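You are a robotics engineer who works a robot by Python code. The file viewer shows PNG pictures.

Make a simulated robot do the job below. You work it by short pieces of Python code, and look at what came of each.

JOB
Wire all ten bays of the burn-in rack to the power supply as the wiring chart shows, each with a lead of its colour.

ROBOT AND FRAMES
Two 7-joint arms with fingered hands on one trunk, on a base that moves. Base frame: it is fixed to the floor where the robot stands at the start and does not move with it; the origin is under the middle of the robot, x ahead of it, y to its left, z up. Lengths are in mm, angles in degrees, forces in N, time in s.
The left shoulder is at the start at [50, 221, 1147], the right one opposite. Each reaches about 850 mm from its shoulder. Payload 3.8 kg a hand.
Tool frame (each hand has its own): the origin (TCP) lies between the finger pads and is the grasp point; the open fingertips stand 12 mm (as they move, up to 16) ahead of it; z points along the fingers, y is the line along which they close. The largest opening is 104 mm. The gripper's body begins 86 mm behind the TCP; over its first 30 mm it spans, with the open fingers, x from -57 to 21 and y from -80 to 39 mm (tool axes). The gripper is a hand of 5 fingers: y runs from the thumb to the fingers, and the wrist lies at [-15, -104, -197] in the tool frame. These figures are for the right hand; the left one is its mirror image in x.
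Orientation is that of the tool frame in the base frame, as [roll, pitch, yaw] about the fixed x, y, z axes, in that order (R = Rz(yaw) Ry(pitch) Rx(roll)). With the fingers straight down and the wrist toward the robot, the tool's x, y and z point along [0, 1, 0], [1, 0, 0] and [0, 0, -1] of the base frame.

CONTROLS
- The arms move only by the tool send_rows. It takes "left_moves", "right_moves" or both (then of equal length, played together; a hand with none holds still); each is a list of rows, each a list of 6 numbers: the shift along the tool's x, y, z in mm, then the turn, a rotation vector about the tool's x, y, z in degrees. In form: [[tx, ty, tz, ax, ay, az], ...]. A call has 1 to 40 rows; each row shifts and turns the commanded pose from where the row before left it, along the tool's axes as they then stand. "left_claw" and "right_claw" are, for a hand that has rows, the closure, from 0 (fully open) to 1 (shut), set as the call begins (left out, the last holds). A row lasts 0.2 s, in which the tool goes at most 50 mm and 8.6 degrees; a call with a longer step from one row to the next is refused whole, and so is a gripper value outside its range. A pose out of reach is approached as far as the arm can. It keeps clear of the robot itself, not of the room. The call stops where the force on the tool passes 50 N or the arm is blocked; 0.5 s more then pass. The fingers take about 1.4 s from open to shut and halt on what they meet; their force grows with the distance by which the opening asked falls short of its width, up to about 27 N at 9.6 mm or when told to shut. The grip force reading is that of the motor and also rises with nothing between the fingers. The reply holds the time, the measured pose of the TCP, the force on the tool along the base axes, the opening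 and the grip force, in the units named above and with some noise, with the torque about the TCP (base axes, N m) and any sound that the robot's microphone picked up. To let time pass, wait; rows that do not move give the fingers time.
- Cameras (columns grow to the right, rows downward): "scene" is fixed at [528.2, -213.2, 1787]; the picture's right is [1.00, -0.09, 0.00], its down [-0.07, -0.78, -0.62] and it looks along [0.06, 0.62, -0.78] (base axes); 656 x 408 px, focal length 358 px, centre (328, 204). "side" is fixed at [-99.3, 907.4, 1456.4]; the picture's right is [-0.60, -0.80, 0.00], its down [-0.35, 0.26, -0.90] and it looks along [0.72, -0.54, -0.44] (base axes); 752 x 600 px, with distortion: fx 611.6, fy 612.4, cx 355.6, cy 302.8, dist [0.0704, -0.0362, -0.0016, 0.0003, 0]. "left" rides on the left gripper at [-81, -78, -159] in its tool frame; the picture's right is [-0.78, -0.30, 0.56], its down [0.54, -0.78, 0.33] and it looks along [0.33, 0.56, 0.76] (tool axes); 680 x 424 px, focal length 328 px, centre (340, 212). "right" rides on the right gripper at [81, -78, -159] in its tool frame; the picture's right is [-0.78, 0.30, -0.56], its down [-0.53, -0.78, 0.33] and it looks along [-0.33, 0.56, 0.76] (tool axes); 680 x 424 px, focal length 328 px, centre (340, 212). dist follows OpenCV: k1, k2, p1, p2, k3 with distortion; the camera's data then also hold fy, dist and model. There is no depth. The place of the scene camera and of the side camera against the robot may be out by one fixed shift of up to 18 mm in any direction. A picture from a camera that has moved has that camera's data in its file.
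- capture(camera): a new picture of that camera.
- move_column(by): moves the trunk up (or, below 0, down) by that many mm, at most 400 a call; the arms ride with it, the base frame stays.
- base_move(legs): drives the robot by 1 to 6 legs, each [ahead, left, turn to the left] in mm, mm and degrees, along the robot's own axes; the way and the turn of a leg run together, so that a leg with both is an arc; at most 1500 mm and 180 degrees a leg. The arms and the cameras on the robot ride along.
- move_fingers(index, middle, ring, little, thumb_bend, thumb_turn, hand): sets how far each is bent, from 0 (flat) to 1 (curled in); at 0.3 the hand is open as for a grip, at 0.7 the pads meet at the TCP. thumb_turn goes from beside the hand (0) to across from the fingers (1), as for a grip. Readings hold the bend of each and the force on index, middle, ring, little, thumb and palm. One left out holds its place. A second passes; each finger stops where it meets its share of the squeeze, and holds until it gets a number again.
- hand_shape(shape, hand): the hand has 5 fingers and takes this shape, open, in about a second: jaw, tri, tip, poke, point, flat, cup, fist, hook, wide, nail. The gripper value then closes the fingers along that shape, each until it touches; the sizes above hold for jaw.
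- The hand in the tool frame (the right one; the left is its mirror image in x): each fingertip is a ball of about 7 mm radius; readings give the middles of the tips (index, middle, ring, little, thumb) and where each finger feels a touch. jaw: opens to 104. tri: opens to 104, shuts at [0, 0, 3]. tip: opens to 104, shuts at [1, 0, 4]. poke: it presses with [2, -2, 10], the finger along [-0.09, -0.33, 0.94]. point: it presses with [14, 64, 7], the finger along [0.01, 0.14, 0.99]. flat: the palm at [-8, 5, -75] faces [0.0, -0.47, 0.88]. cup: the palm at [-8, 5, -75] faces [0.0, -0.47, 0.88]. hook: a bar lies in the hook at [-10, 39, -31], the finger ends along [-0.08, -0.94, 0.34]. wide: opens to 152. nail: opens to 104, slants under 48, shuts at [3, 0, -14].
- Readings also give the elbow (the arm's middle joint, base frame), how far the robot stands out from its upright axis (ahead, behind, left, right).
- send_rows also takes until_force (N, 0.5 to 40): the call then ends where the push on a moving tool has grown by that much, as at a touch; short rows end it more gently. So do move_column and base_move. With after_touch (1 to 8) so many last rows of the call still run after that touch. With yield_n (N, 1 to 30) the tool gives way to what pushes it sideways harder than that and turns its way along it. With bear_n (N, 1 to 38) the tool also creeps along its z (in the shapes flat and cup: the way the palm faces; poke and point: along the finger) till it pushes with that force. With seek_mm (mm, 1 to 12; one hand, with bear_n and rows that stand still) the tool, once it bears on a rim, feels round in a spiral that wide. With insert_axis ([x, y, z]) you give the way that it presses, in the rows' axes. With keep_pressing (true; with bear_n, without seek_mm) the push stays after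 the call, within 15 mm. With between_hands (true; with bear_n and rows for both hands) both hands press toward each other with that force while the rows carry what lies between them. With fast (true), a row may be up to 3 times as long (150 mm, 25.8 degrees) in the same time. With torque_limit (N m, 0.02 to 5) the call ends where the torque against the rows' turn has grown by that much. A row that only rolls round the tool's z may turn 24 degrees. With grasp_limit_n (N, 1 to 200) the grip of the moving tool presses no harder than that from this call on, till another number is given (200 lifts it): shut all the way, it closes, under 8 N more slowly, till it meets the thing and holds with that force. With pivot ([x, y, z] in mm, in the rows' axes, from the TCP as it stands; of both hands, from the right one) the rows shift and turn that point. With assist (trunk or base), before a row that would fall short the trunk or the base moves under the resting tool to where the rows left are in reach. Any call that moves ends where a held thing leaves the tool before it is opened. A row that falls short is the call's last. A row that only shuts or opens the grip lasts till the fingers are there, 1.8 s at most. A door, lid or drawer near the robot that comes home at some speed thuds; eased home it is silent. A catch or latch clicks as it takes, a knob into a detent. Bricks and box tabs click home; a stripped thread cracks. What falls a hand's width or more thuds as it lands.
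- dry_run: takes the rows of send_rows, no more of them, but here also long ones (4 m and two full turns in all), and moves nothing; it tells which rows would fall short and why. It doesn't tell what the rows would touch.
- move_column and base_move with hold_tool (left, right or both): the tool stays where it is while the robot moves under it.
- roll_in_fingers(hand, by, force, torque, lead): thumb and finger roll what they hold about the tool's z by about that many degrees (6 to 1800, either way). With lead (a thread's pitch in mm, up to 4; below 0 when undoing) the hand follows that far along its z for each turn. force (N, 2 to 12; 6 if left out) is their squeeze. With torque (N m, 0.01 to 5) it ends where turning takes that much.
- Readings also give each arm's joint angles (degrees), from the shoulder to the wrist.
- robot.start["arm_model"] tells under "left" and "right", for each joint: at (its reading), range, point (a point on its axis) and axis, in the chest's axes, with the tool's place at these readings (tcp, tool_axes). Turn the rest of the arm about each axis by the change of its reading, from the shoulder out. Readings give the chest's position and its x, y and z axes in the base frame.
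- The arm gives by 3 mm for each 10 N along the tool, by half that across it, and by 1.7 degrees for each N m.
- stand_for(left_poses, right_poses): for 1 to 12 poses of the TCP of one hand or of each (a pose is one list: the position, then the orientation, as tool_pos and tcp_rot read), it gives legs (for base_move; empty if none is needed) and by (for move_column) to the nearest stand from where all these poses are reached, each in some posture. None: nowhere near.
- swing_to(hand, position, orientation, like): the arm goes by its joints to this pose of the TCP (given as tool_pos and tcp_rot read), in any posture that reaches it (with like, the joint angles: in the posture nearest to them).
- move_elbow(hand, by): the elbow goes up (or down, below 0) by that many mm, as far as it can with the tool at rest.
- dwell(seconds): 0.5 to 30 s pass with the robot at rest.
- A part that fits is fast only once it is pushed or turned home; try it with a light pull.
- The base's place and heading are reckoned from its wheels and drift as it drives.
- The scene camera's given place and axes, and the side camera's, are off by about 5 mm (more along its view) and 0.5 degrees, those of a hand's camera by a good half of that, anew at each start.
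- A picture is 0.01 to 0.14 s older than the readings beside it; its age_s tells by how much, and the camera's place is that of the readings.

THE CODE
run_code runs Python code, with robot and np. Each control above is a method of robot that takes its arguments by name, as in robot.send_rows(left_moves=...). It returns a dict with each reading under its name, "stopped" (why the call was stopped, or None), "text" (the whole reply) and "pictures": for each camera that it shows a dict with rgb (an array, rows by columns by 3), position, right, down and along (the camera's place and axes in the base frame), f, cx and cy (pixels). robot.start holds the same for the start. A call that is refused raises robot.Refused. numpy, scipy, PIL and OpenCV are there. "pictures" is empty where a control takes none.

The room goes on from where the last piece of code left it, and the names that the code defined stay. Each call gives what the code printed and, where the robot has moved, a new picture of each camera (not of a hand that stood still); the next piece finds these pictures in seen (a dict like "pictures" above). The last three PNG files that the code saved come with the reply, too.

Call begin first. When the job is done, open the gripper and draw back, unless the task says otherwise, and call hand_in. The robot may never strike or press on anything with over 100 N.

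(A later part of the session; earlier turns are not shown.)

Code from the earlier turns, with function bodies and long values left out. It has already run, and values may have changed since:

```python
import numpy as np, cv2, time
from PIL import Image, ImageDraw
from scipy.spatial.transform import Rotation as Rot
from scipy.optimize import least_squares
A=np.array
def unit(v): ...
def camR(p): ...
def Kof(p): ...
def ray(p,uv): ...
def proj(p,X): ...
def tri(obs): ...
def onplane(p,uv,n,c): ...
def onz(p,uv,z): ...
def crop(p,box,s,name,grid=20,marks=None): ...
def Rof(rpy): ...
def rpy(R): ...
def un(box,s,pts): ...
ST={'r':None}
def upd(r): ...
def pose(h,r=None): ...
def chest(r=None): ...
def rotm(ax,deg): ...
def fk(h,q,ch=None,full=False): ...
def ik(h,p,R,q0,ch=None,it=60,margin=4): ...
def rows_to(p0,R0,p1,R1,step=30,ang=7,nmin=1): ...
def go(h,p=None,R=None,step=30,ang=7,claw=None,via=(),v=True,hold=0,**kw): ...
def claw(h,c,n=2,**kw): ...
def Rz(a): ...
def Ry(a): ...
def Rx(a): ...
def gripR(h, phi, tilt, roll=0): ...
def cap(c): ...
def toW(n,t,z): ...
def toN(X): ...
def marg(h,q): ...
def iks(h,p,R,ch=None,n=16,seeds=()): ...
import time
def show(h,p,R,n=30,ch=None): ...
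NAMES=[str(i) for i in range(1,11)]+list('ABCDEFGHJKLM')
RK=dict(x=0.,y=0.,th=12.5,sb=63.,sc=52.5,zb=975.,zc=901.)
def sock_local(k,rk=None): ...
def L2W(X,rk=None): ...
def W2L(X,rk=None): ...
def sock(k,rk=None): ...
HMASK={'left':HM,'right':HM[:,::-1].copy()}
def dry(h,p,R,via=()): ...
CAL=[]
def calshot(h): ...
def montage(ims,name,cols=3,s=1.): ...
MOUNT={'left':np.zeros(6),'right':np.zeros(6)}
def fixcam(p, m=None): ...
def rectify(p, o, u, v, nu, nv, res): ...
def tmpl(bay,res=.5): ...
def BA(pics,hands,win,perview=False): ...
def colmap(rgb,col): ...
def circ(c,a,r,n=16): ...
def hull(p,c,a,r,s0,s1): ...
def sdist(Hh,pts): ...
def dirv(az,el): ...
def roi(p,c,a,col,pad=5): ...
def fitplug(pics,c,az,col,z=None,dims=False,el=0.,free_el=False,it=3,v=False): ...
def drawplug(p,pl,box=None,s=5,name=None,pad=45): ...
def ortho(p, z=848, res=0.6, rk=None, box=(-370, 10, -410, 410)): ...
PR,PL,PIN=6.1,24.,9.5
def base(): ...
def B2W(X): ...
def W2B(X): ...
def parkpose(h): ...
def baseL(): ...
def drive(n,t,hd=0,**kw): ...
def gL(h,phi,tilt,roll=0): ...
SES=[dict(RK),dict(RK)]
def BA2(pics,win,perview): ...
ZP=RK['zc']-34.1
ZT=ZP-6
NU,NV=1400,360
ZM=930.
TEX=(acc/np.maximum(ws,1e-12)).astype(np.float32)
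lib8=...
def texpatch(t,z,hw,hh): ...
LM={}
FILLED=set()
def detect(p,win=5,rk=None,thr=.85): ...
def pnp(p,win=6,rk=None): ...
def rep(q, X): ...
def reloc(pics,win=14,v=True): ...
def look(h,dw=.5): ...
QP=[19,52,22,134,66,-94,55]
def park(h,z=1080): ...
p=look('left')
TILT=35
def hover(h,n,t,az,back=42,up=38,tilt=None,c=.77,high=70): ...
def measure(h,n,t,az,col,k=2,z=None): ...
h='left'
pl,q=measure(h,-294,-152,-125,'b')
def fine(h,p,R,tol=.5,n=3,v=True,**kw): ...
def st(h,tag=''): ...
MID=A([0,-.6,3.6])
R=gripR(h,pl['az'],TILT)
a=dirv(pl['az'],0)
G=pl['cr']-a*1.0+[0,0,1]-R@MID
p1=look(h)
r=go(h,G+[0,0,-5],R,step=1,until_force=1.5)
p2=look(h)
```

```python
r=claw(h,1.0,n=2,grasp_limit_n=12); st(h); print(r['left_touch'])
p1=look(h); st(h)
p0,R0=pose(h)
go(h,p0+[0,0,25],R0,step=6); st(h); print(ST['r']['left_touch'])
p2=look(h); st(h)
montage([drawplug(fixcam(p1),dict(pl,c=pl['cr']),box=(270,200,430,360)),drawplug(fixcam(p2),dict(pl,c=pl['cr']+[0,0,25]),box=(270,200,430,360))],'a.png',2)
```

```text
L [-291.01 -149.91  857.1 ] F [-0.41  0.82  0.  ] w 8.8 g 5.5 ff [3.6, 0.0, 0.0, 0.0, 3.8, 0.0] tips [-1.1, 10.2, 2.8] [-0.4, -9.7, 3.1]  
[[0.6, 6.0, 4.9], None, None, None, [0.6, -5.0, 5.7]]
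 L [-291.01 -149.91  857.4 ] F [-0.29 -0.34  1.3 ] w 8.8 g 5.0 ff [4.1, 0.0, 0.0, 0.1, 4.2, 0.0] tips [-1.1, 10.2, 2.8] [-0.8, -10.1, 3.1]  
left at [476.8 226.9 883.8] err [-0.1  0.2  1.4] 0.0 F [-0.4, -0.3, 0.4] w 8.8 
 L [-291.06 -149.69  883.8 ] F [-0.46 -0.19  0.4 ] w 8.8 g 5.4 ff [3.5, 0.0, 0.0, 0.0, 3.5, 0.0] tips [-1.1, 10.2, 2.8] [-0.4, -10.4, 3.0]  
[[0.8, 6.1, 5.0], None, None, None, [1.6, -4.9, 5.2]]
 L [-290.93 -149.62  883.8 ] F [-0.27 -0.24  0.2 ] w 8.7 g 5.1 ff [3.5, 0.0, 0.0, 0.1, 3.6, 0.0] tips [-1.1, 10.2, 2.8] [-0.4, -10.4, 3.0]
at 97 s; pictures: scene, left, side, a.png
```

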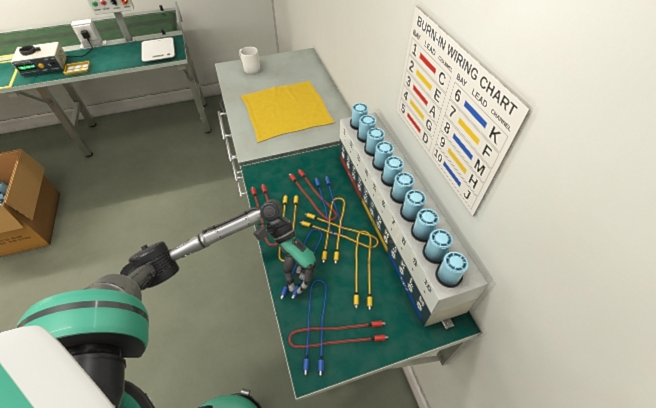

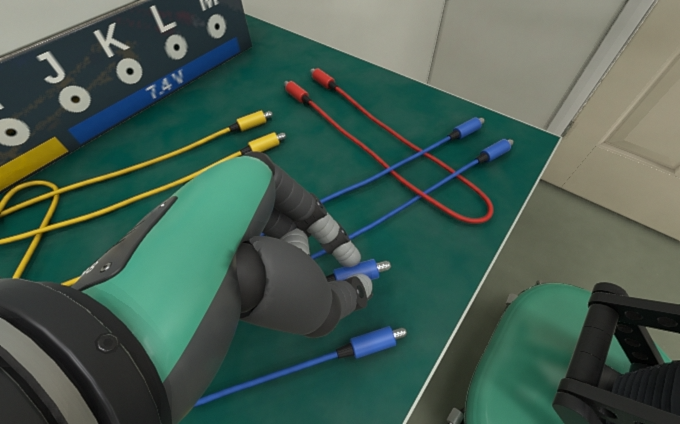

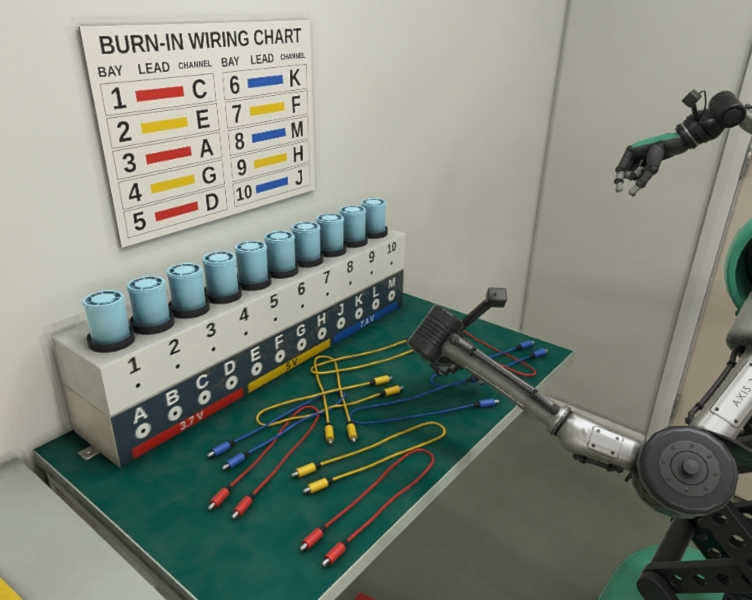

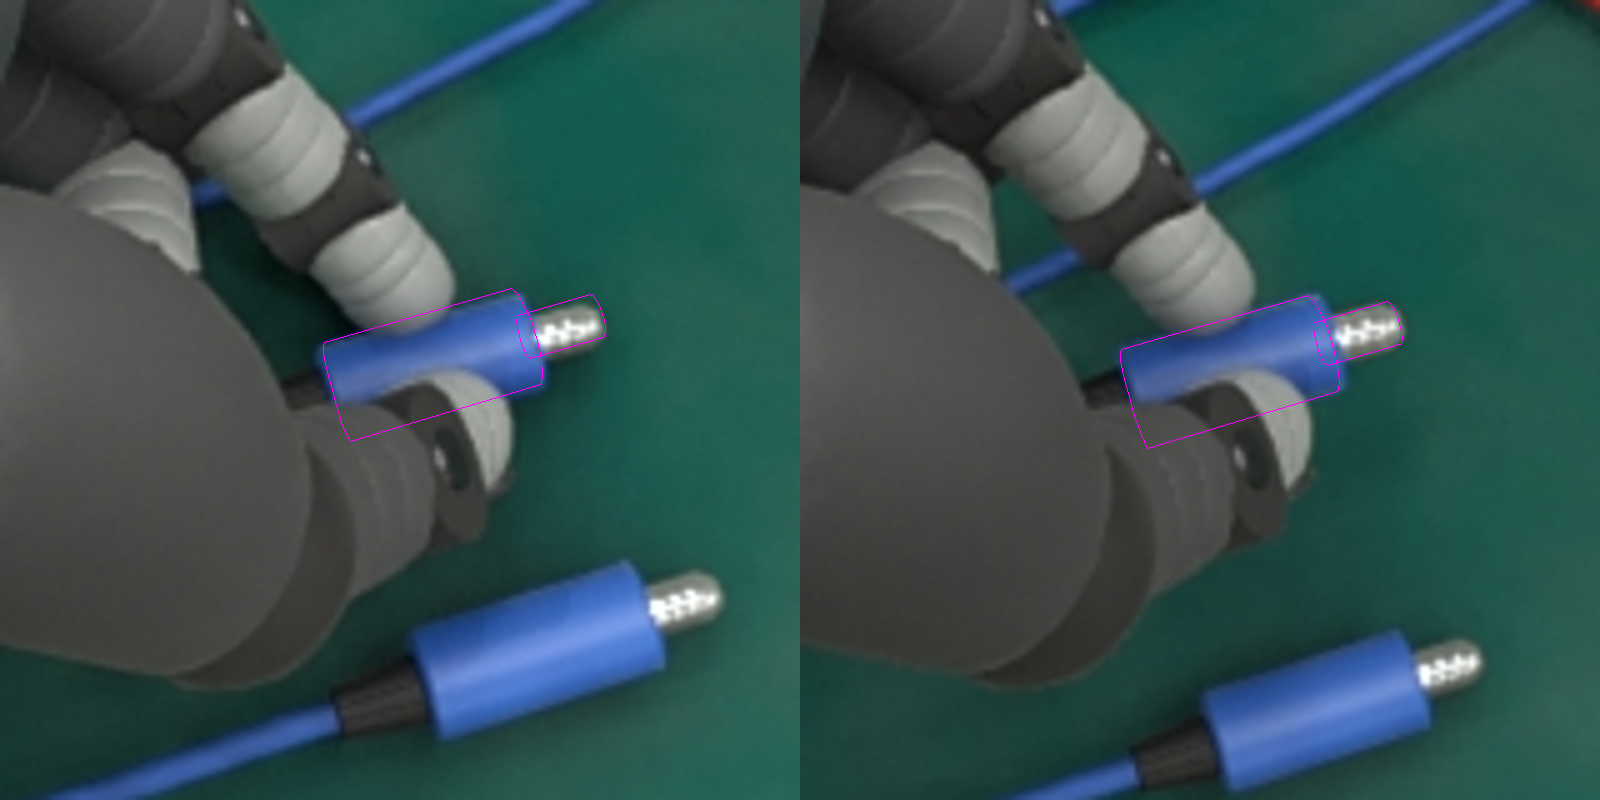

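```python
p0,R0=pose(h)
go(h,p0+[0,0,-15],R0,step=6)
r=claw(h,1.0,n=4,grasp_limit_n=20); st(h); print(r['left_touch'],r['left_bend']); print(r['text'][-300:])
p1=look(h); st(h)
r=upd(robot.dwell(seconds=2)); st(h)
crop(p1,(270,200,430,360),5,'a.png')
```

```text
left at [475.7 226.8 868.7] err [-1.2 -0.2 -0.1] 0.2 F [-0.6, 0.2, -0.2] w 8.7 
 L [-292.03 -149.45  868.4 ] F [ 0.22 -0.36  0.1 ] w 8.3 g 8.8 ff [6.3, 0.0, 0.1, 0.1, 6.5, 0.1] tips [-1.1, 10.2, 2.8] [-0.8, -8.2, 2.5]  
[[0.7, 6.6, 5.0], None, None, None, [-1.3, -3.9, 4.9]] [0.68, 1.0, 1.0, 1.0, 0.68, 1.0]
rn about the tool's z of: [70.0, -210.0]
trunk travel left (down, up): [-229.0, 228.0]
robot x, y, heading: [129.3, -172.1, 13.6]
stands out: [509.0, 340.0, 521.0, 582.0]
chest position: [136.1, -168.7, 1155.1]
chest axes: [[0.9635, 0.2301, -0.1369], [-0.2323, 0.9727, 0.0], [0.1331, 0.0318, 0.9906]]
 L [-292.03 -149.45  868.4 ] F [-0.68  0.58  0.2 ] w 8.3 g 9.0 ff [6.2, 0.0, 0.0, 0.0, 6.5, 0.0] tips [-1.1, 10.2, 2.8] [-0.8, -8.2, 2.5]  
 L [-292.03 -149.45  868.4 ] F [0.27 0.65 0.3 ] w 8.3 g 9.2 ff [6.3, 0.1, 0.0, 0.0, 6.5, 0.0] tips [-1.1, 10.2, 2.8] [-0.8, -8.2, 2.5]
at 101 s; pictures: scene, left, side, a.png
```

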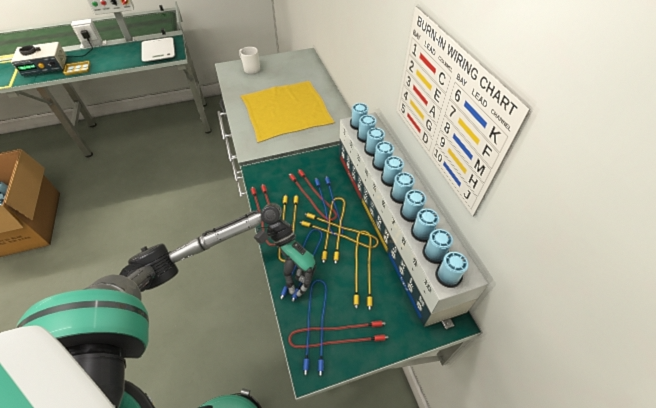

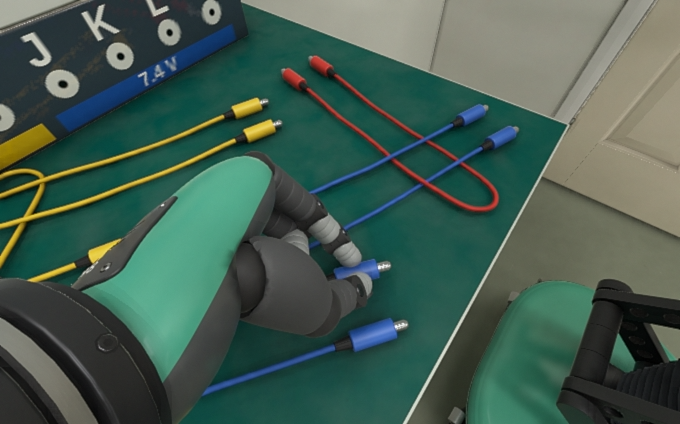

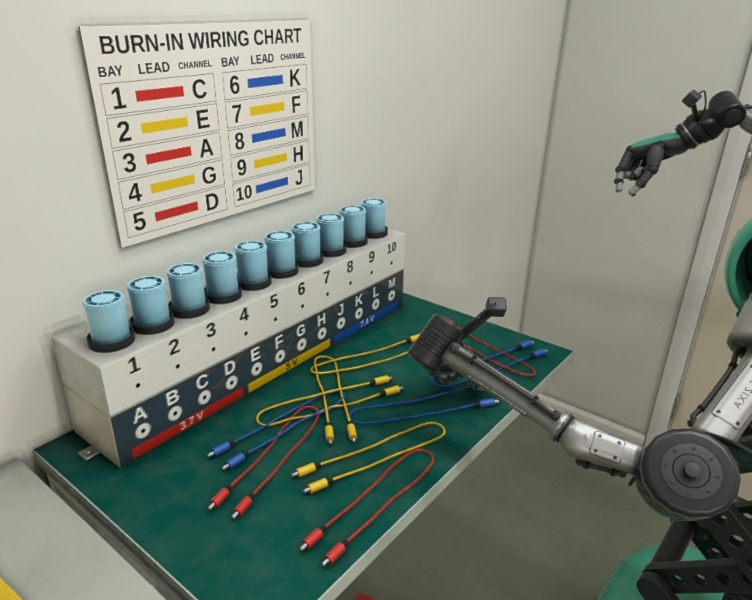

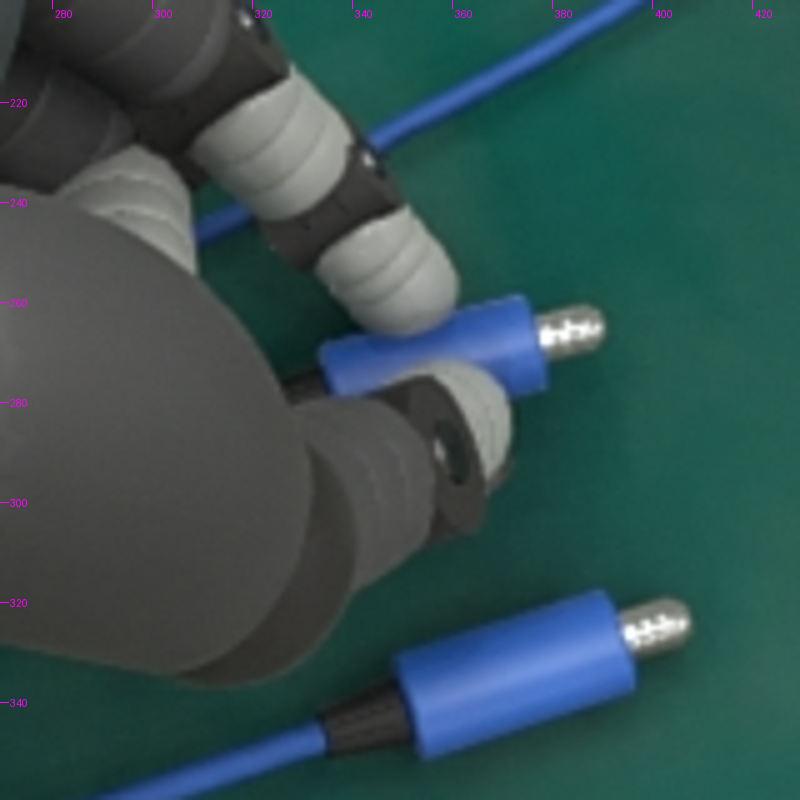

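```python
# plug in the tool frame as it lay at the grasp
HP=dict(c=gripR(h,pl['az'],TILT).T@(pl['cr']-(G+A([.89,.76,.78]))),a=gripR(h,pl['az'],TILT).T@dirv(pl['az'],0)); print(HP)
def path_ok(h,ws):
    tx=dry(h,*ws[-1],via=ws[:-1])['text']
    if 'every row' not in tx: print(tx); return False
    return True
ws=[(L2W([-285,-150,930]),gL(h,-125,35)),(L2W([-200,-140,930]),gL(h,-60,35)),(L2W([-110,-135,900]),gL(h,0,35))]
if path_ok(h,ws):
    go(h,*ws[-1],via=ws[:-1],step=15,ang=5); st(h); print(ST['r'][h+'_joint angles'],W2L(ST['r'][h+'_elbow']))
    p2=look(h)
    def inhand(p,hp): return dict(c=p['tp']+p['tR']@hp['c'],a=p['tR']@hp['a'])
    drawplug(fixcam(p2),inhand(p2,HP),box=(270,200,430,360),name='a.png')
```

```text
{'c': array([-0.65, -1.15,  6.22]), 'a': array([-0.82, -0.  ,  0.57])}
left at [619.3 274.9 910.1] err [-29.62 -10.08  10.1 ] 19.4 F [0.0, -0.5, -0.2] w 0.1 STOP stopped in row 29 (left hand): the held thing left the tool; the commanded pose is now the measured one
 L [-141.17 -137.61  910.1 ] F [-0.12 -0.49 -0.2 ] w 0.1 g 0.1 ff [0.0, 0.0, 0.0, 0.0, 0.0, 0.1] tips [-0.9, 8.1, 3.8] [-0.8, -5.2, 4.5] stopped in row 29 (left hand): the held thing left the tool; the commanded pose is now the measured one 
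[25.0, 29.2, -10.2, 113.1, -2.4, -88.9, 95.4] [-572.16  -95.75  913.8 ]
at 108 s; pictures: scene, left, side, a.png
```

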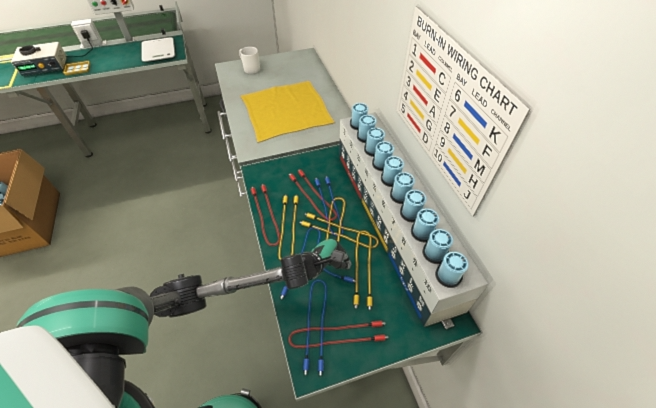

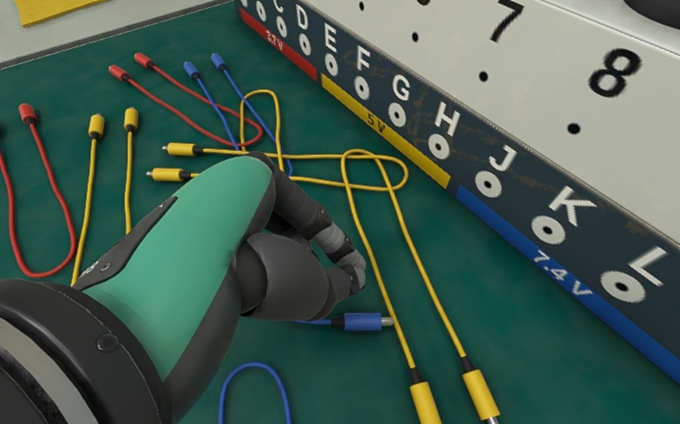

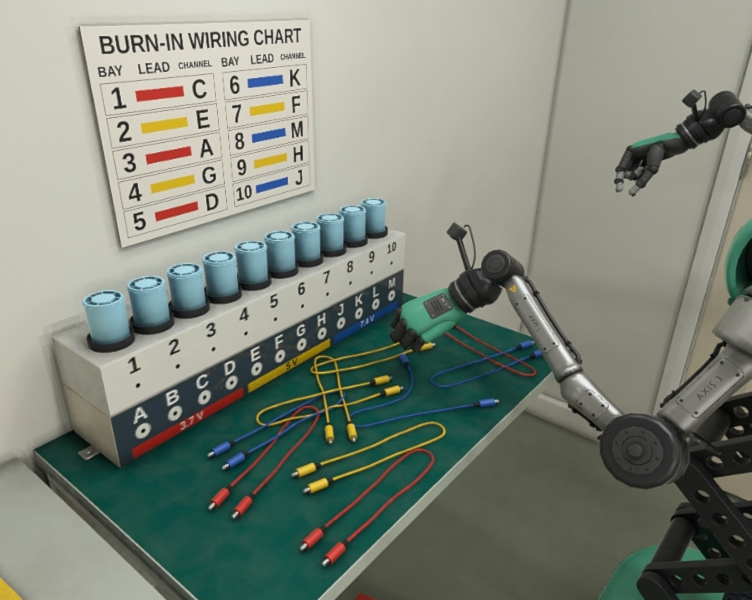

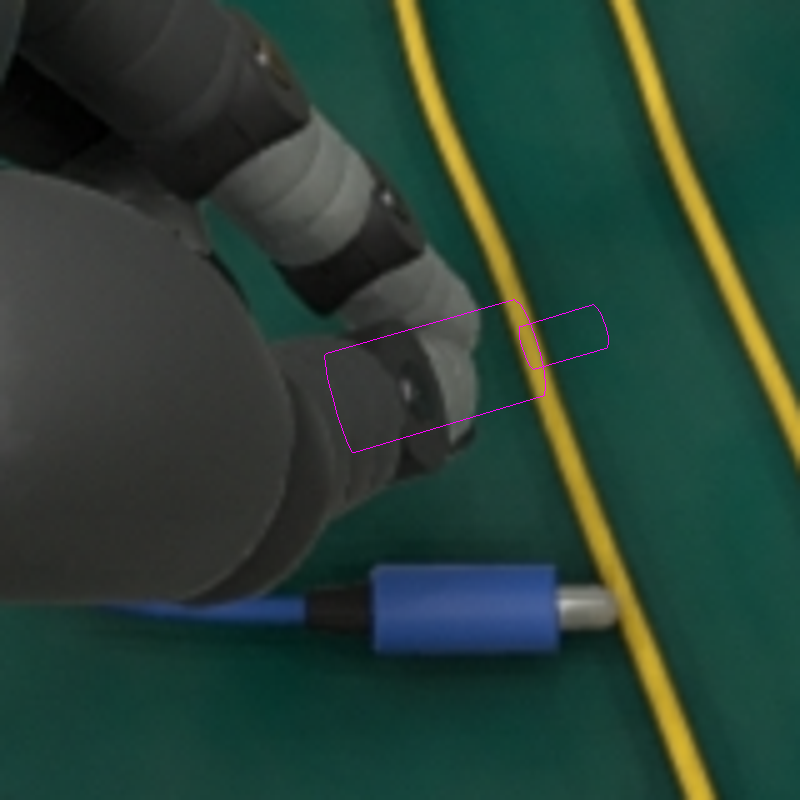

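```python
X=W2L(onz(fixcam(p2),(363,322),ZP)); Y=W2L(onz(fixcam(p2),(390,321.5),ZP)); az=np.degrees(np.arctan2(*(Y-X)[1::-1])); print(X,az)
claw(h,.77)
hover(h,X[0],X[1],az,high=0)
pl,q=measure(h,X[0],X[1],az,'b')
drawplug(q,pl,name='a.png',pad=80)
```

```text
[-140.58 -154.31  853.  ] -35.68256542808757
left at [586.8 273.5 890.2] err [ 1.91 -0.86 -0.8 ] 0.5 F [0.2, 0.2, 0.2] w 24.5 
[11.4, 36.8, -0.4, 119.3, 13.6, -74.9, 83.0] elbow [-629.71  -53.36  921.  ]
n 15 plug [-140.65 -153.18  853.  ] az -35.8 rep [-1.15  0.73 -0.84] rms 0.072
n 15 plug [-140.66 -153.16  853.  ] az -35.8 rep [-1.08  0.71 -0.85] rms 0.072
at 111 s; pictures: scene, left, side, a.png
```

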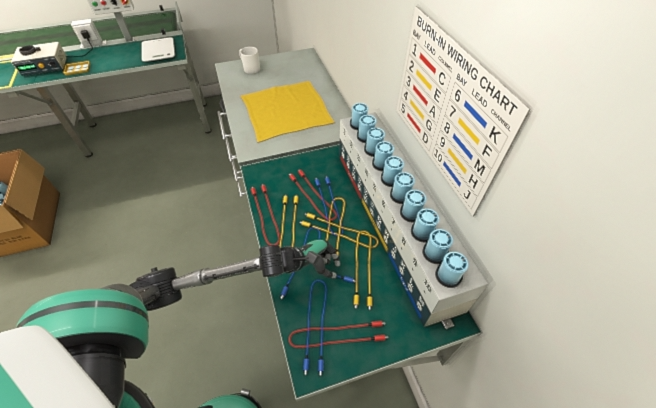

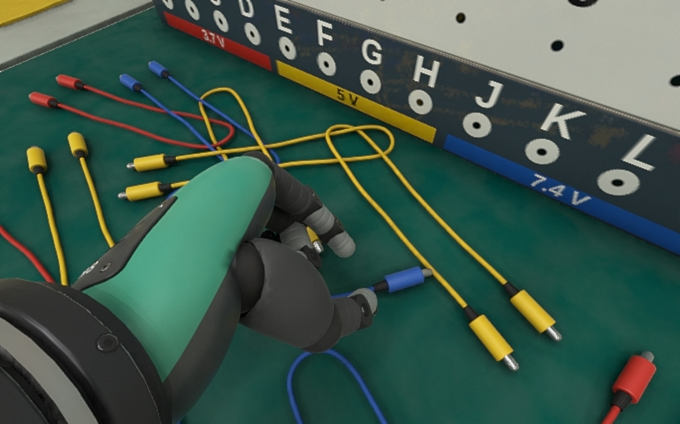

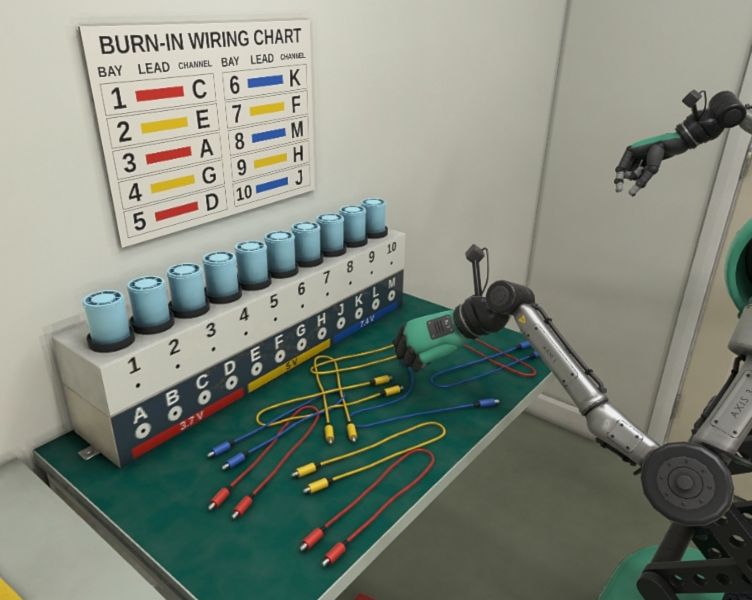

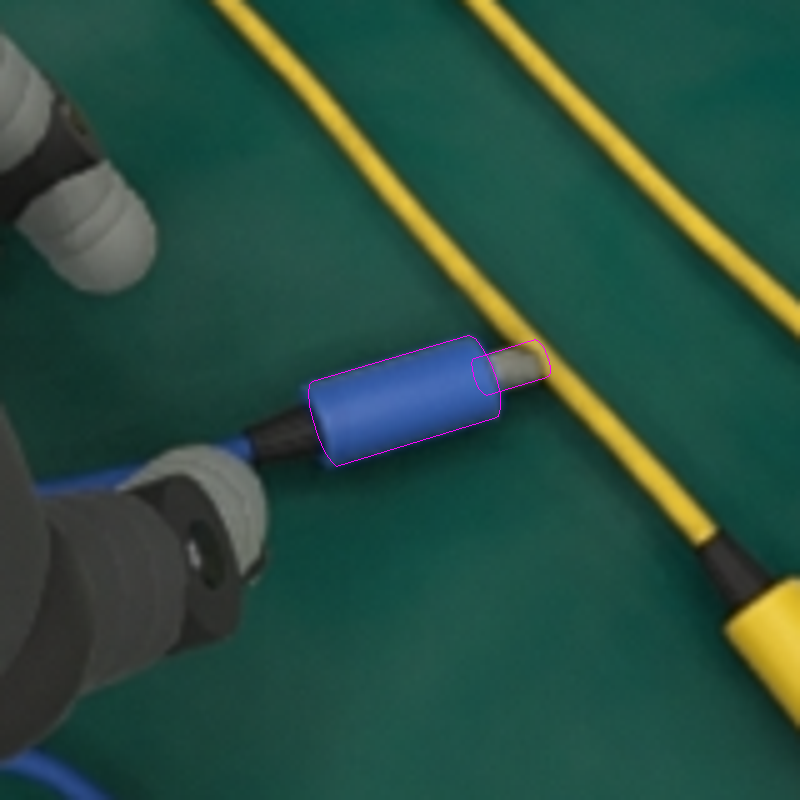

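```python
def st(h,tag=''):
    r=ST['r']; t=r.get(h+'_touch',[None]*5)
    print(tag,'L',W2L(r[h+'_tool_pos']),'F',A(r[h+'_ft_force'])@Rz(RK['th']),'w',r[h+'_width'],'g',r[h+'_grip_force'],'ff',r[h+'_finger forces'],'tips',r[h+'_fingertips'][0],r[h+'_fingertips'][4],'touch',t,(r['stopped'] or '')[:90],r.get('sound',''))
R=gripR(h,pl['az'],TILT); a=dirv(pl['az'],0)
G=pl['cr']-a*1.0+[0,0,1]-R@MID
go(h,G+[0,0,30],R,step=15)
go(h,G+[0,0,4],R,step=8,hold=1); st(h)
dn=[float(v) for v in R.T@[0,0,-1]]
r=upd(robot.send_rows(left_moves=[[0]*6]*10,bear_n=4,insert_axis=dn)); st(h); print(pose(h)[0]-G)
p1=look(h)
r=upd(robot.send_rows(left_moves=[[0]*6]*10,left_claw=1,grasp_limit_n=12,bear_n=4,insert_axis=dn)); st(h); print(pose(h)[0]-G)
p2=look(h); st(h)
montage([drawplug(fixcam(p),dict(pl,c=pl['cr']),box=(270,200,430,360)) for p in (p1,p2)],'a.png',2)
```

```text
left at [618.1 263.3 888.2] err [-1.74  0.96  2.1 ] 0.6 F [0.0, 0.3, 0.1] w 24.5 
left at [621.2 264.  861.1] err [1.36 1.66 1.  ] 0.5 F [-0.3, -0.6, 0.0] w 24.5 
 L [-141.97 -148.64  861.1 ] F [-0.44 -0.51  0.  ] w 24.5 g 0.1 ff [0.0, 0.0, 0.0, 0.0, 0.0, 0.0] tips [-0.3, 19.3, 4.4] [0.4, -19.7, 3.2] touch [None, None, None, None, None]  
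 L [-142.87 -150.17  858.5 ] F [-0.29  0.9   4.9 ] w 23.1 g 0.2 ff [0.0, 0.1, 0.1, 0.1, 4.7, 0.0] tips [-0.3, 19.3, 4.4] [-1.2, -18.5, 2.9] touch [None, None, None, None, [5.1, -20.8, 12.2]]  
[ 0.86 -0.04  2.4 ]
 L [-143.55 -149.59  858.  ] F [-0.34 -1.77  3.1 ] w 5.1 g 11.8 ff [11.0, 0.0, 0.0, 0.1, 12.4, 0.0] tips [-1.3, 8.8, 4.2] [-1.4, -11.7, 2.8] touch [[0.0, 4.8, 4.4], None, None, None, [-0.1, -6.3, 5.4]]  
[0.06 0.36 1.9 ]
 L [-143.55 -149.59  858.  ] F [-0.14 -1.82  3.4 ] w 5.1 g 12.6 ff [10.9, 0.0, 0.1, 0.0, 12.5, 0.1] tips [-1.3, 8.8, 4.2] [-1.4, -11.7, 2.8] touch [[-0.2, 4.1, 4.6], None, None, None, [-1.3, -7.1, 5.3]]
at 119 s; pictures: scene, left, side, a.png
```

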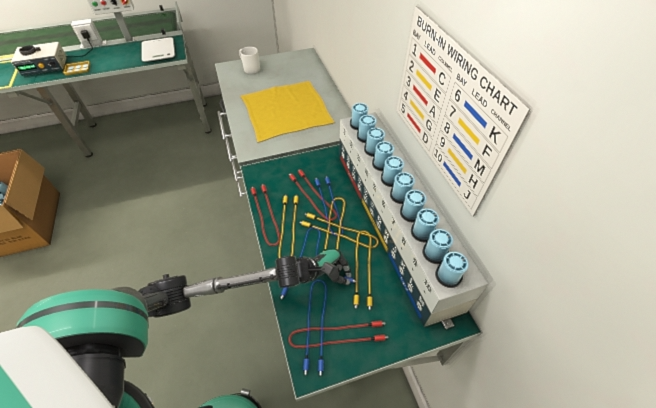

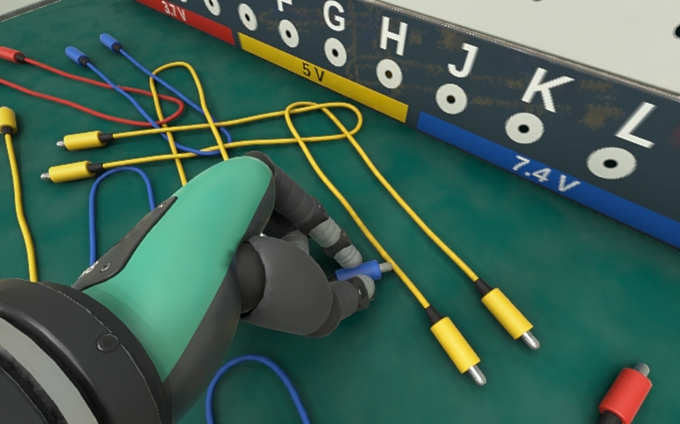

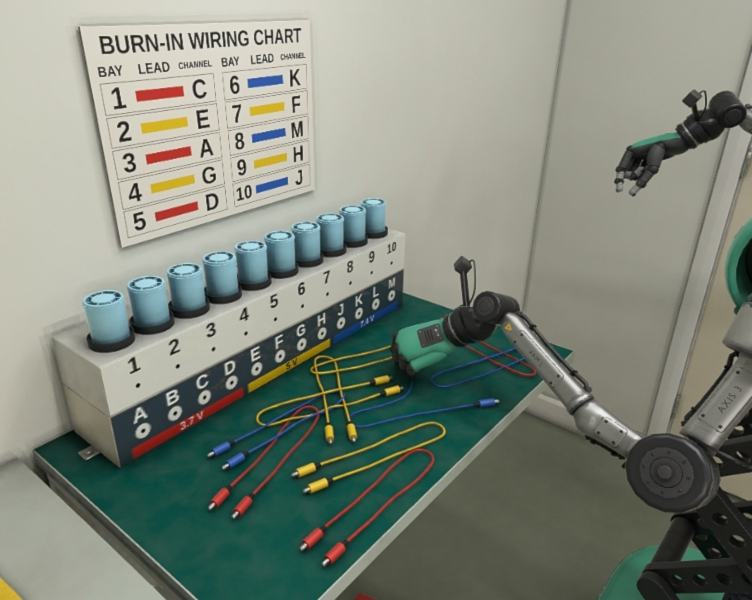

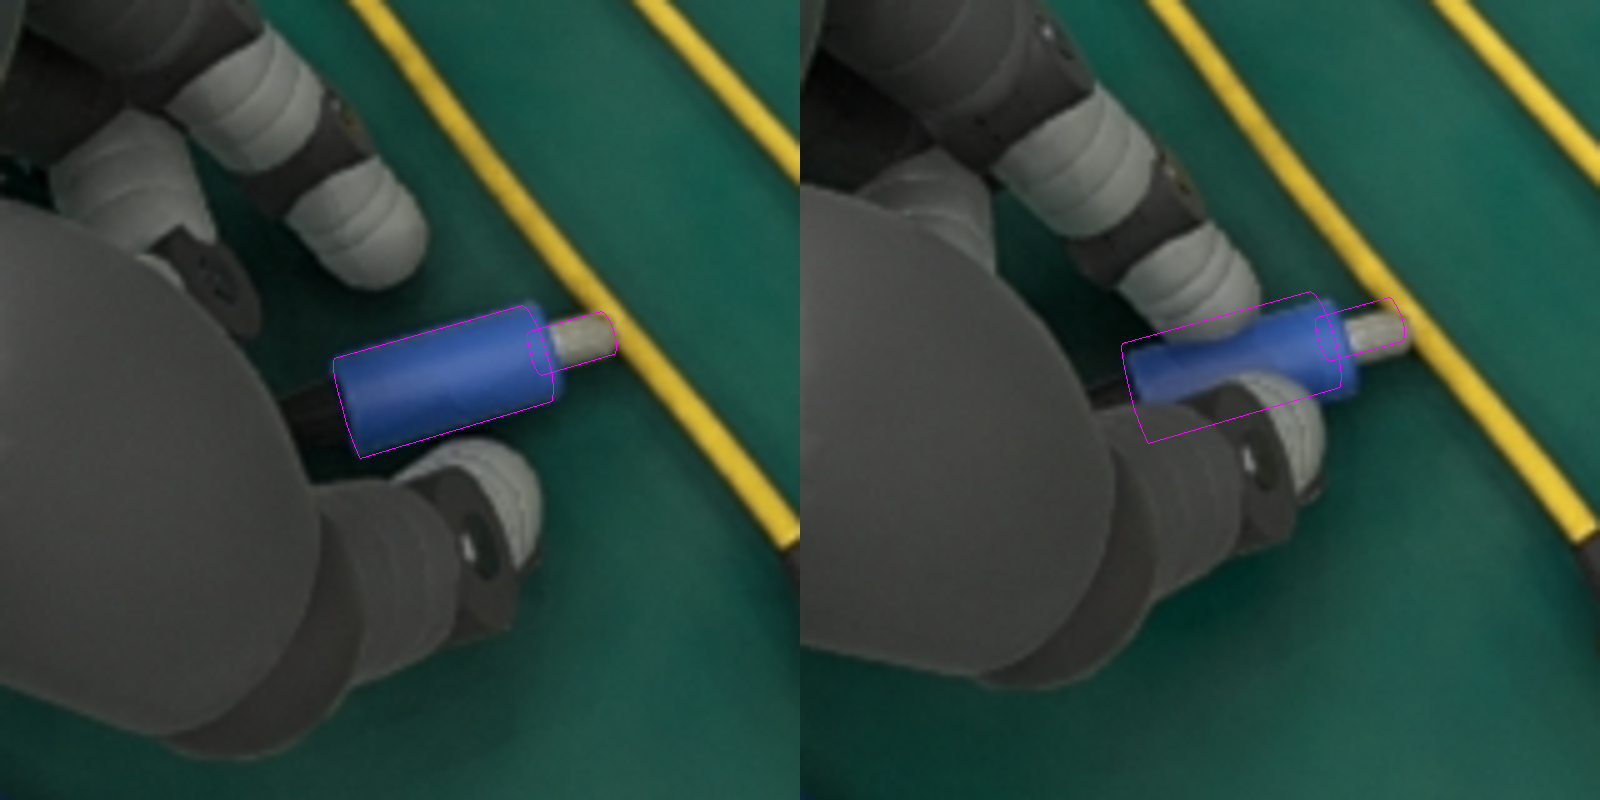

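```python
ims=[];BOX=(310,230,410,310)
def snap(h,tag=''):
    p=look(h,0); b=BOX if h=='left' else (680-BOX[2],BOX[1],680-BOX[0],BOX[3])
    im=crop(p,b,5,None,grid=10); ImageDraw.Draw(im).text((30,380),tag,fill=(255,255,0)); ims.append(im); return p
snap(h,'0')
p0,R0=pose(h)
go(h,p0+[0,0,12],R0,step=4); st(h); snap(h,'1')
go(h,p0+[0,0,35],R0,step=6); st(h); snap(h,'2')
upd(robot.dwell(seconds=5)); st(h); snap(h,'3')
go(h,L2W([-130,-145,893]),gL(h,-18,35),step=6,ang=3); st(h); snap(h,'4')
go(h,L2W([-110,-135,893]),gL(h,0,35),step=6,ang=3); st(h); snap(h,'5')
montage(ims,'a.png',3)
```

```text
left at [620.1 261.7 866.7] err [ 0.2 -1.  -3.3] 0.2 F [0.3, 0.2, -0.1] w 2.5 
 L [-143.59 -150.61  866.7 ] F [ 0.34  0.12 -0.1 ] w 2.5 g 5.5 ff [4.8, 0.0, 0.0, 0.0, 4.8, 0.0] tips [-1.6, 9.1, 4.8] [-1.0, -12.0, 2.6] touch [[-0.3, 4.9, 5.5], None, None, None, [-0.2, -5.8, 4.7]]  
left at [621.4 263.1 893.3] err [1.5 0.4 0.3] 0.2 F [0.3, 0.2, -0.9] w 2.5 
 L [-141.99 -149.57  893.3 ] F [ 0.34  0.12 -0.9 ] w 2.5 g 5.4 ff [4.9, 0.0, 0.0, 0.0, 4.7, 0.0] tips [-1.6, 9.1, 4.8] [-1.0, -12.0, 2.6] touch [[0.1, 4.6, 6.1], None, None, None, [-0.2, -6.0, 4.4]]  
 L [-142.02 -149.66  893.1 ] F [-0.61  0.05 -0.9 ] w 3.2 g 5.0 ff [4.9, 0.1, 0.0, 0.0, 5.0, 0.0] tips [-1.0, 8.6, 4.0] [-2.0, -11.1, 4.0] touch [[-0.1, 4.3, 6.4], None, None, None, [-1.0, -6.1, 5.1]]  
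left at [632.5 269.4 892.5] err [ 0.57 -1.03 -0.5 ] 0.3 F [-0.5, 0.3, -0.3] w 3.2 
 L [-129.7  -146.14  892.5 ] F [-0.41  0.41 -0.3 ] w 3.2 g 5.4 ff [4.7, 0.1, 0.1, 0.1, 4.8, 0.0] tips [-1.0, 8.6, 4.0] [-2.0, -11.1, 4.0] touch [[0.3, 4.1, 6.2], None, None, None, [-1.3, -5.7, 5.5]]  
left at [647.5 286.6 894.5] err [-1.42  1.62  1.5 ] 0.1 F [0.3, -0.8, 0.6] w 3.2 
 L [-110.98 -133.08  894.5 ] F [ 0.1  -0.85  0.6 ] w 3.2 g 5.1 ff [4.6, 0.0, 0.1, 0.1, 4.7, 0.1] tips [-1.0, 8.6, 4.0] [-2.0, -11.1, 4.0] touch [[0.4, 4.0, 6.2], None, None, None, [-0.8, -5.3, 4.6]]
at 129 s; pictures: scene, left, side, a.png
```

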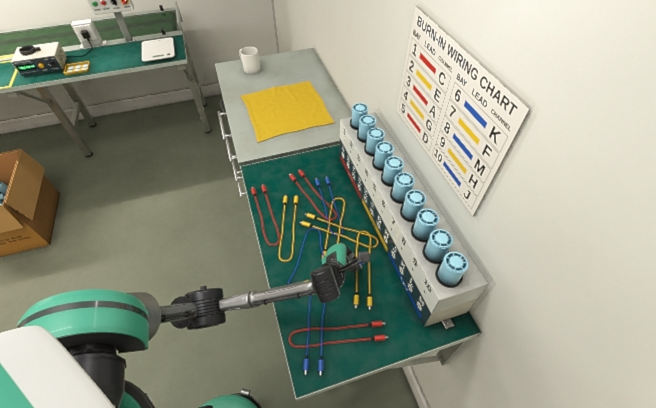

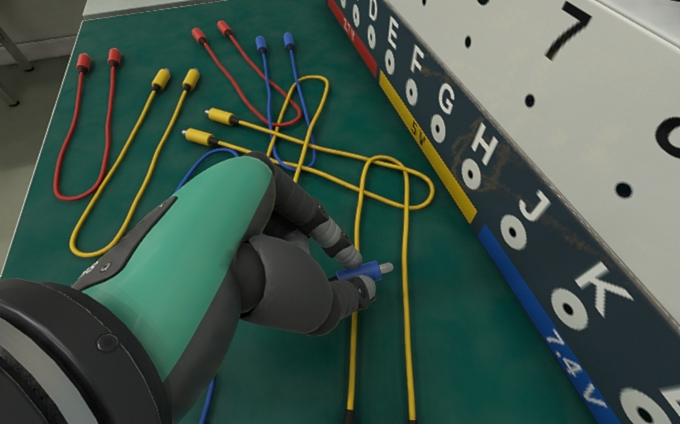

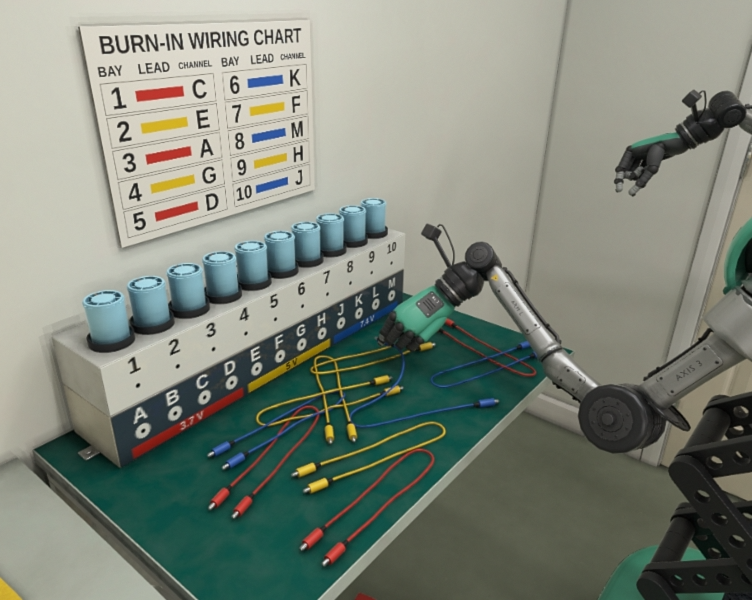

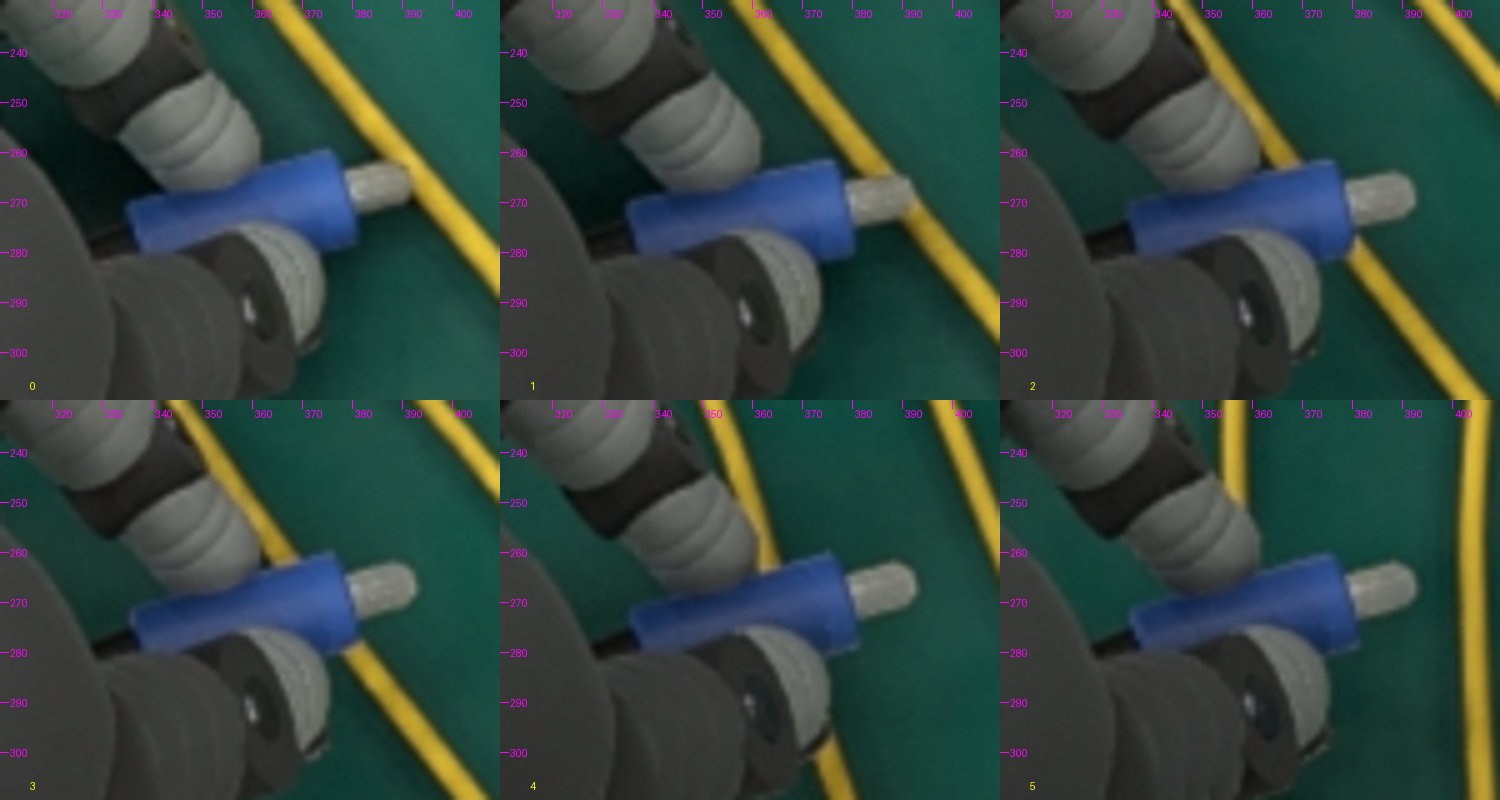

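```python
lib9=r'''
SPH=A([[0,15,-5,15],[0,-18,-8,18],[-22,12,-48,36],[-15,15,-85,42],[0,-35,-60,25],[-15,-30,-110,48],[-15,-70,-150,45],[-15,-104,-197,48],[81,-78,-165,26],[45,-78,-159,18]],float)
def hsph(h,p,R):
    c=SPH[:,:3]*([1,1,1] if h=='right' else [-1,1,1]); return np.c_[p+c@R.T,SPH[:,3]]
def armsph(h,q,ch=None):
    ps=fk(h,q,ch,True)[2]; e,w,s=ps[3],ps[5],ps[1]
    return A([np.r_[e,62]]+[np.r_[e+(w-e)*f,36] for f in (.25,.45,.65,.85)]+[np.r_[s+(e-s)*f,45] for f in (.5,.75)])
def roomclear(S):
    L=W2L(S[:,:3]); r=S[:,3]
    def bx(lo,hi): return np.linalg.norm(np.maximum(np.maximum(A(lo)-L,L-A(hi)),0),axis=1)-r
    return np.minimum.reduce([bx([-360,-400,800],[140,400,ZT]),bx([0,-340,800],[140,340,1015]),bx([12,-325,800],[140,325,1095]),bx([-400,410,0],[140,1000,ZT+25]),125-L[:,0]-r])
def pairclear(S,T): return (np.linalg.norm(S[:,None,:3]-T[None,:,:3],axis=2)-S[:,None,3]-T[None,:,3]).min()
def other(h): return 'left' if h=='right' else 'right'
def cursph(h): return np.r_[hsph(h,*pose(h)),armsph(h,ST['r'][h+'_joint angles'])]
CAMT={}
for hh,pp in (('left',CAL[0]),('right',CAL[1])):
    f=fixcam(pp); CAMT[hh]=(pp['tR'].T@(f['position']-pp['tp']),pp['tR'].T@camR(f))
def viewposes(h,cams,target,pix=None,rolls=range(0,360,20),minclear=30,top=5,osph=None):
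    pix=pix or [(150,200),(220,110),(130,310),(340,70),(250,250)]
    ct,cR=CAMT[h]; out=[]; O=cursph(other(h)) if osph is None else osph; q0=A(ST['r'][h+'_joint angles'])
    for C in cams:
        d=unit(target-C)
        for uv in pix:
            u=uv[0] if h=='right' else 680-uv[0]
            dc=unit([(u-340)/328.3,(uv[1]-212)/328.3,1])
            R0=Rot.align_vectors([d],[dc])[0].as_matrix()
            for ro in rolls:
                Rc=rotm(d,ro)@R0; R=Rc@cR.T; p=C-R@ct; S=hsph(h,p,R)
                cl=min(roomclear(S).min(),pairclear(S,O))
                if cl<minclear: continue
                q,e=ik(h,p,R,q0,it=30)
                if e>1: continue
                T=armsph(h,q); cl=min(cl,roomclear(T).min(),pairclear(T,O))
                if cl<minclear: continue
                m=marg(h,q).min()
                out.append((min(m,25)+min(cl,60)*.3-np.abs(q-q0).max()*.1,p,R,q,m,cl,uv,W2L(C)))
    out.sort(key=lambda o:-o[0])
    for o in out[:top]: print(round(o[0],1),W2L(o[1]),rpy(Rz(-RK['th'])@o[2]).round(),o[3].round(),'m',round(o[4]),'cl',round(o[5]),o[6],o[7])
    return out
'''
exec(lib9)
t0=time.time()
tgt=pose('left')[0]
V=viewposes('right',[L2W(c) for c in ([-70,-360,925],[-70,-400,925],[-90,-450,910],[-60,-350,980])],tgt,top=10); print(time.time()-t0)
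```

```text
0.8630397319793701
at 129 s; pictures: none, as the robot has not moved
```

```python
t0=time.time()
V=viewposes('right',[L2W([n,t,z]) for n in (-120,-170,-220) for t in (-380,-450) for z in (900,950)],tgt,top=14,minclear=25); print(time.time()-t0)
```

```text
13.7 [-131.9  -279.55  994.91] [ 38.  84. 105.] [ 74.  -4. -57.  28. -33.  79.  -8.] m 19 cl 34 (150, 200) [-120. -450.  900.]
13.2 [-158.26 -279.97  995.68] [ 98.  61. 171.] [ 76.  -2. -76.  29.  -8.  81.  11.] m 21 cl 26 (130, 310) [-170. -450.  900.]
4.99194598197937
at 129 s; pictures: none, as the robot has not moved
```

```python
lib10=r'''
def toolcam(p):
    ct,cR=CAMT[p['cam']]; q=dict(p); q['position']=ct; q['right'],q['down'],q['along']=cR.T; return q
def handframe(h,tilt):
    return gripR(h,0,tilt).T   # columns: pin, left, up directions in tool axes
def fithand(p,col,hp,tilt=35,sig=(1.5,1.,1.5,3,5)):
    h=p['cam']; q=toolcam(p); F=handframe(h,tilt)
    a0=F.T@hp['a']; x0=np.r_[F.T@hp['c'],np.degrees(np.arctan2(a0[1],a0[0])),np.degrees(np.arcsin(a0[2]))]; x=x0.copy()
    f_=p['rgb'].astype(np.float32); mx=f_.max(2);mn=f_.min(2)
    grey=((mx-mn)<.22*mx+3)&(mx>42)
    grey=cv2.dilate(grey.astype(np.uint8),np.ones((3,3),np.uint8))>0
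    for k,bl in enumerate([1.5,.8,.5,.5]):
        c,a=F@x[:3],F@dirv(x[3],x[4]); pts,val=roi(q,c,a,col,7 if k==0 else 3)
        sd=sdist(hull(q,c,a,PR,-PL/2,PL/2),pts); g=grey[pts[:,1],pts[:,0]]
        ref=max(.4,np.percentile(val[(sd<-1)&~g],50)*.8); val=np.clip(val/ref,0,1)
        keep=~g|(val>.95); pts,val=pts[keep],val[keep]
        def f(y):
            m=1/(1+np.exp(np.clip(sdist(hull(q,F@y[:3],F@dirv(y[3],y[4]),PR,-PL/2,PL/2),pts)/bl,-30,30)))
            return np.r_[(m-val)/.5,(y-x0)/A(sig)]
        s=least_squares(f,x,max_nfev=25); x=s.x
    o=dict(c=F@x[:3],a=F@dirv(x[3],x[4]),x=x,col=col); o['tip']=o['c']+o['a']*(PL/2+PIN)
    print('inhand c',x[:3],'yaw,pitch',x[3:],'tip',F.T@o['tip'],'rms',round(float(np.sqrt((s.fun**2).mean())*.5),3))
    return o
def drawhand(p,hp,name=None):
    b=BOX if p['cam']=='left' else (680-BOX[2],BOX[1],680-BOX[0],BOX[3])
    return drawplug(toolcam(p),hp,box=b,name=name)
'''
exec(lib10)
F=handframe(h,35)
HP=dict(c=p2['tR'].T@(pl['cr']-p2['tp']),a=F[:,0]); print(F.T@HP['c'])
pa=look(h)
h0=fithand(p2,'b',HP); h1=fithand(pa,'b',h0)
montage([drawhand(p2,h0),drawhand(pa,h1)],'a.png',2,1.5)
q=pnp(pa); print(q['n'],q['dx'],rep(q,sock('J'))-sock('J'))
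```

```text
[ 3.1  -0.97 -5.87]
inhand c [ 4.23 -2.86 -2.88] yaw,pitch [ 1.75 -6.98] tip [25.56 -2.21 -5.49] rms 0.112
inhand c [ 4.01 -4.08 -1.77] yaw,pitch [ 3.14 -7.6 ] tip [25.29 -2.91 -4.61] rms 0.169
15 [-0.38 -0.15  0.14  0.05 -0.1  -0.01] [ 0.71 -0.52  0.06]
at 130 s; pictures: scene, side, a.png
```

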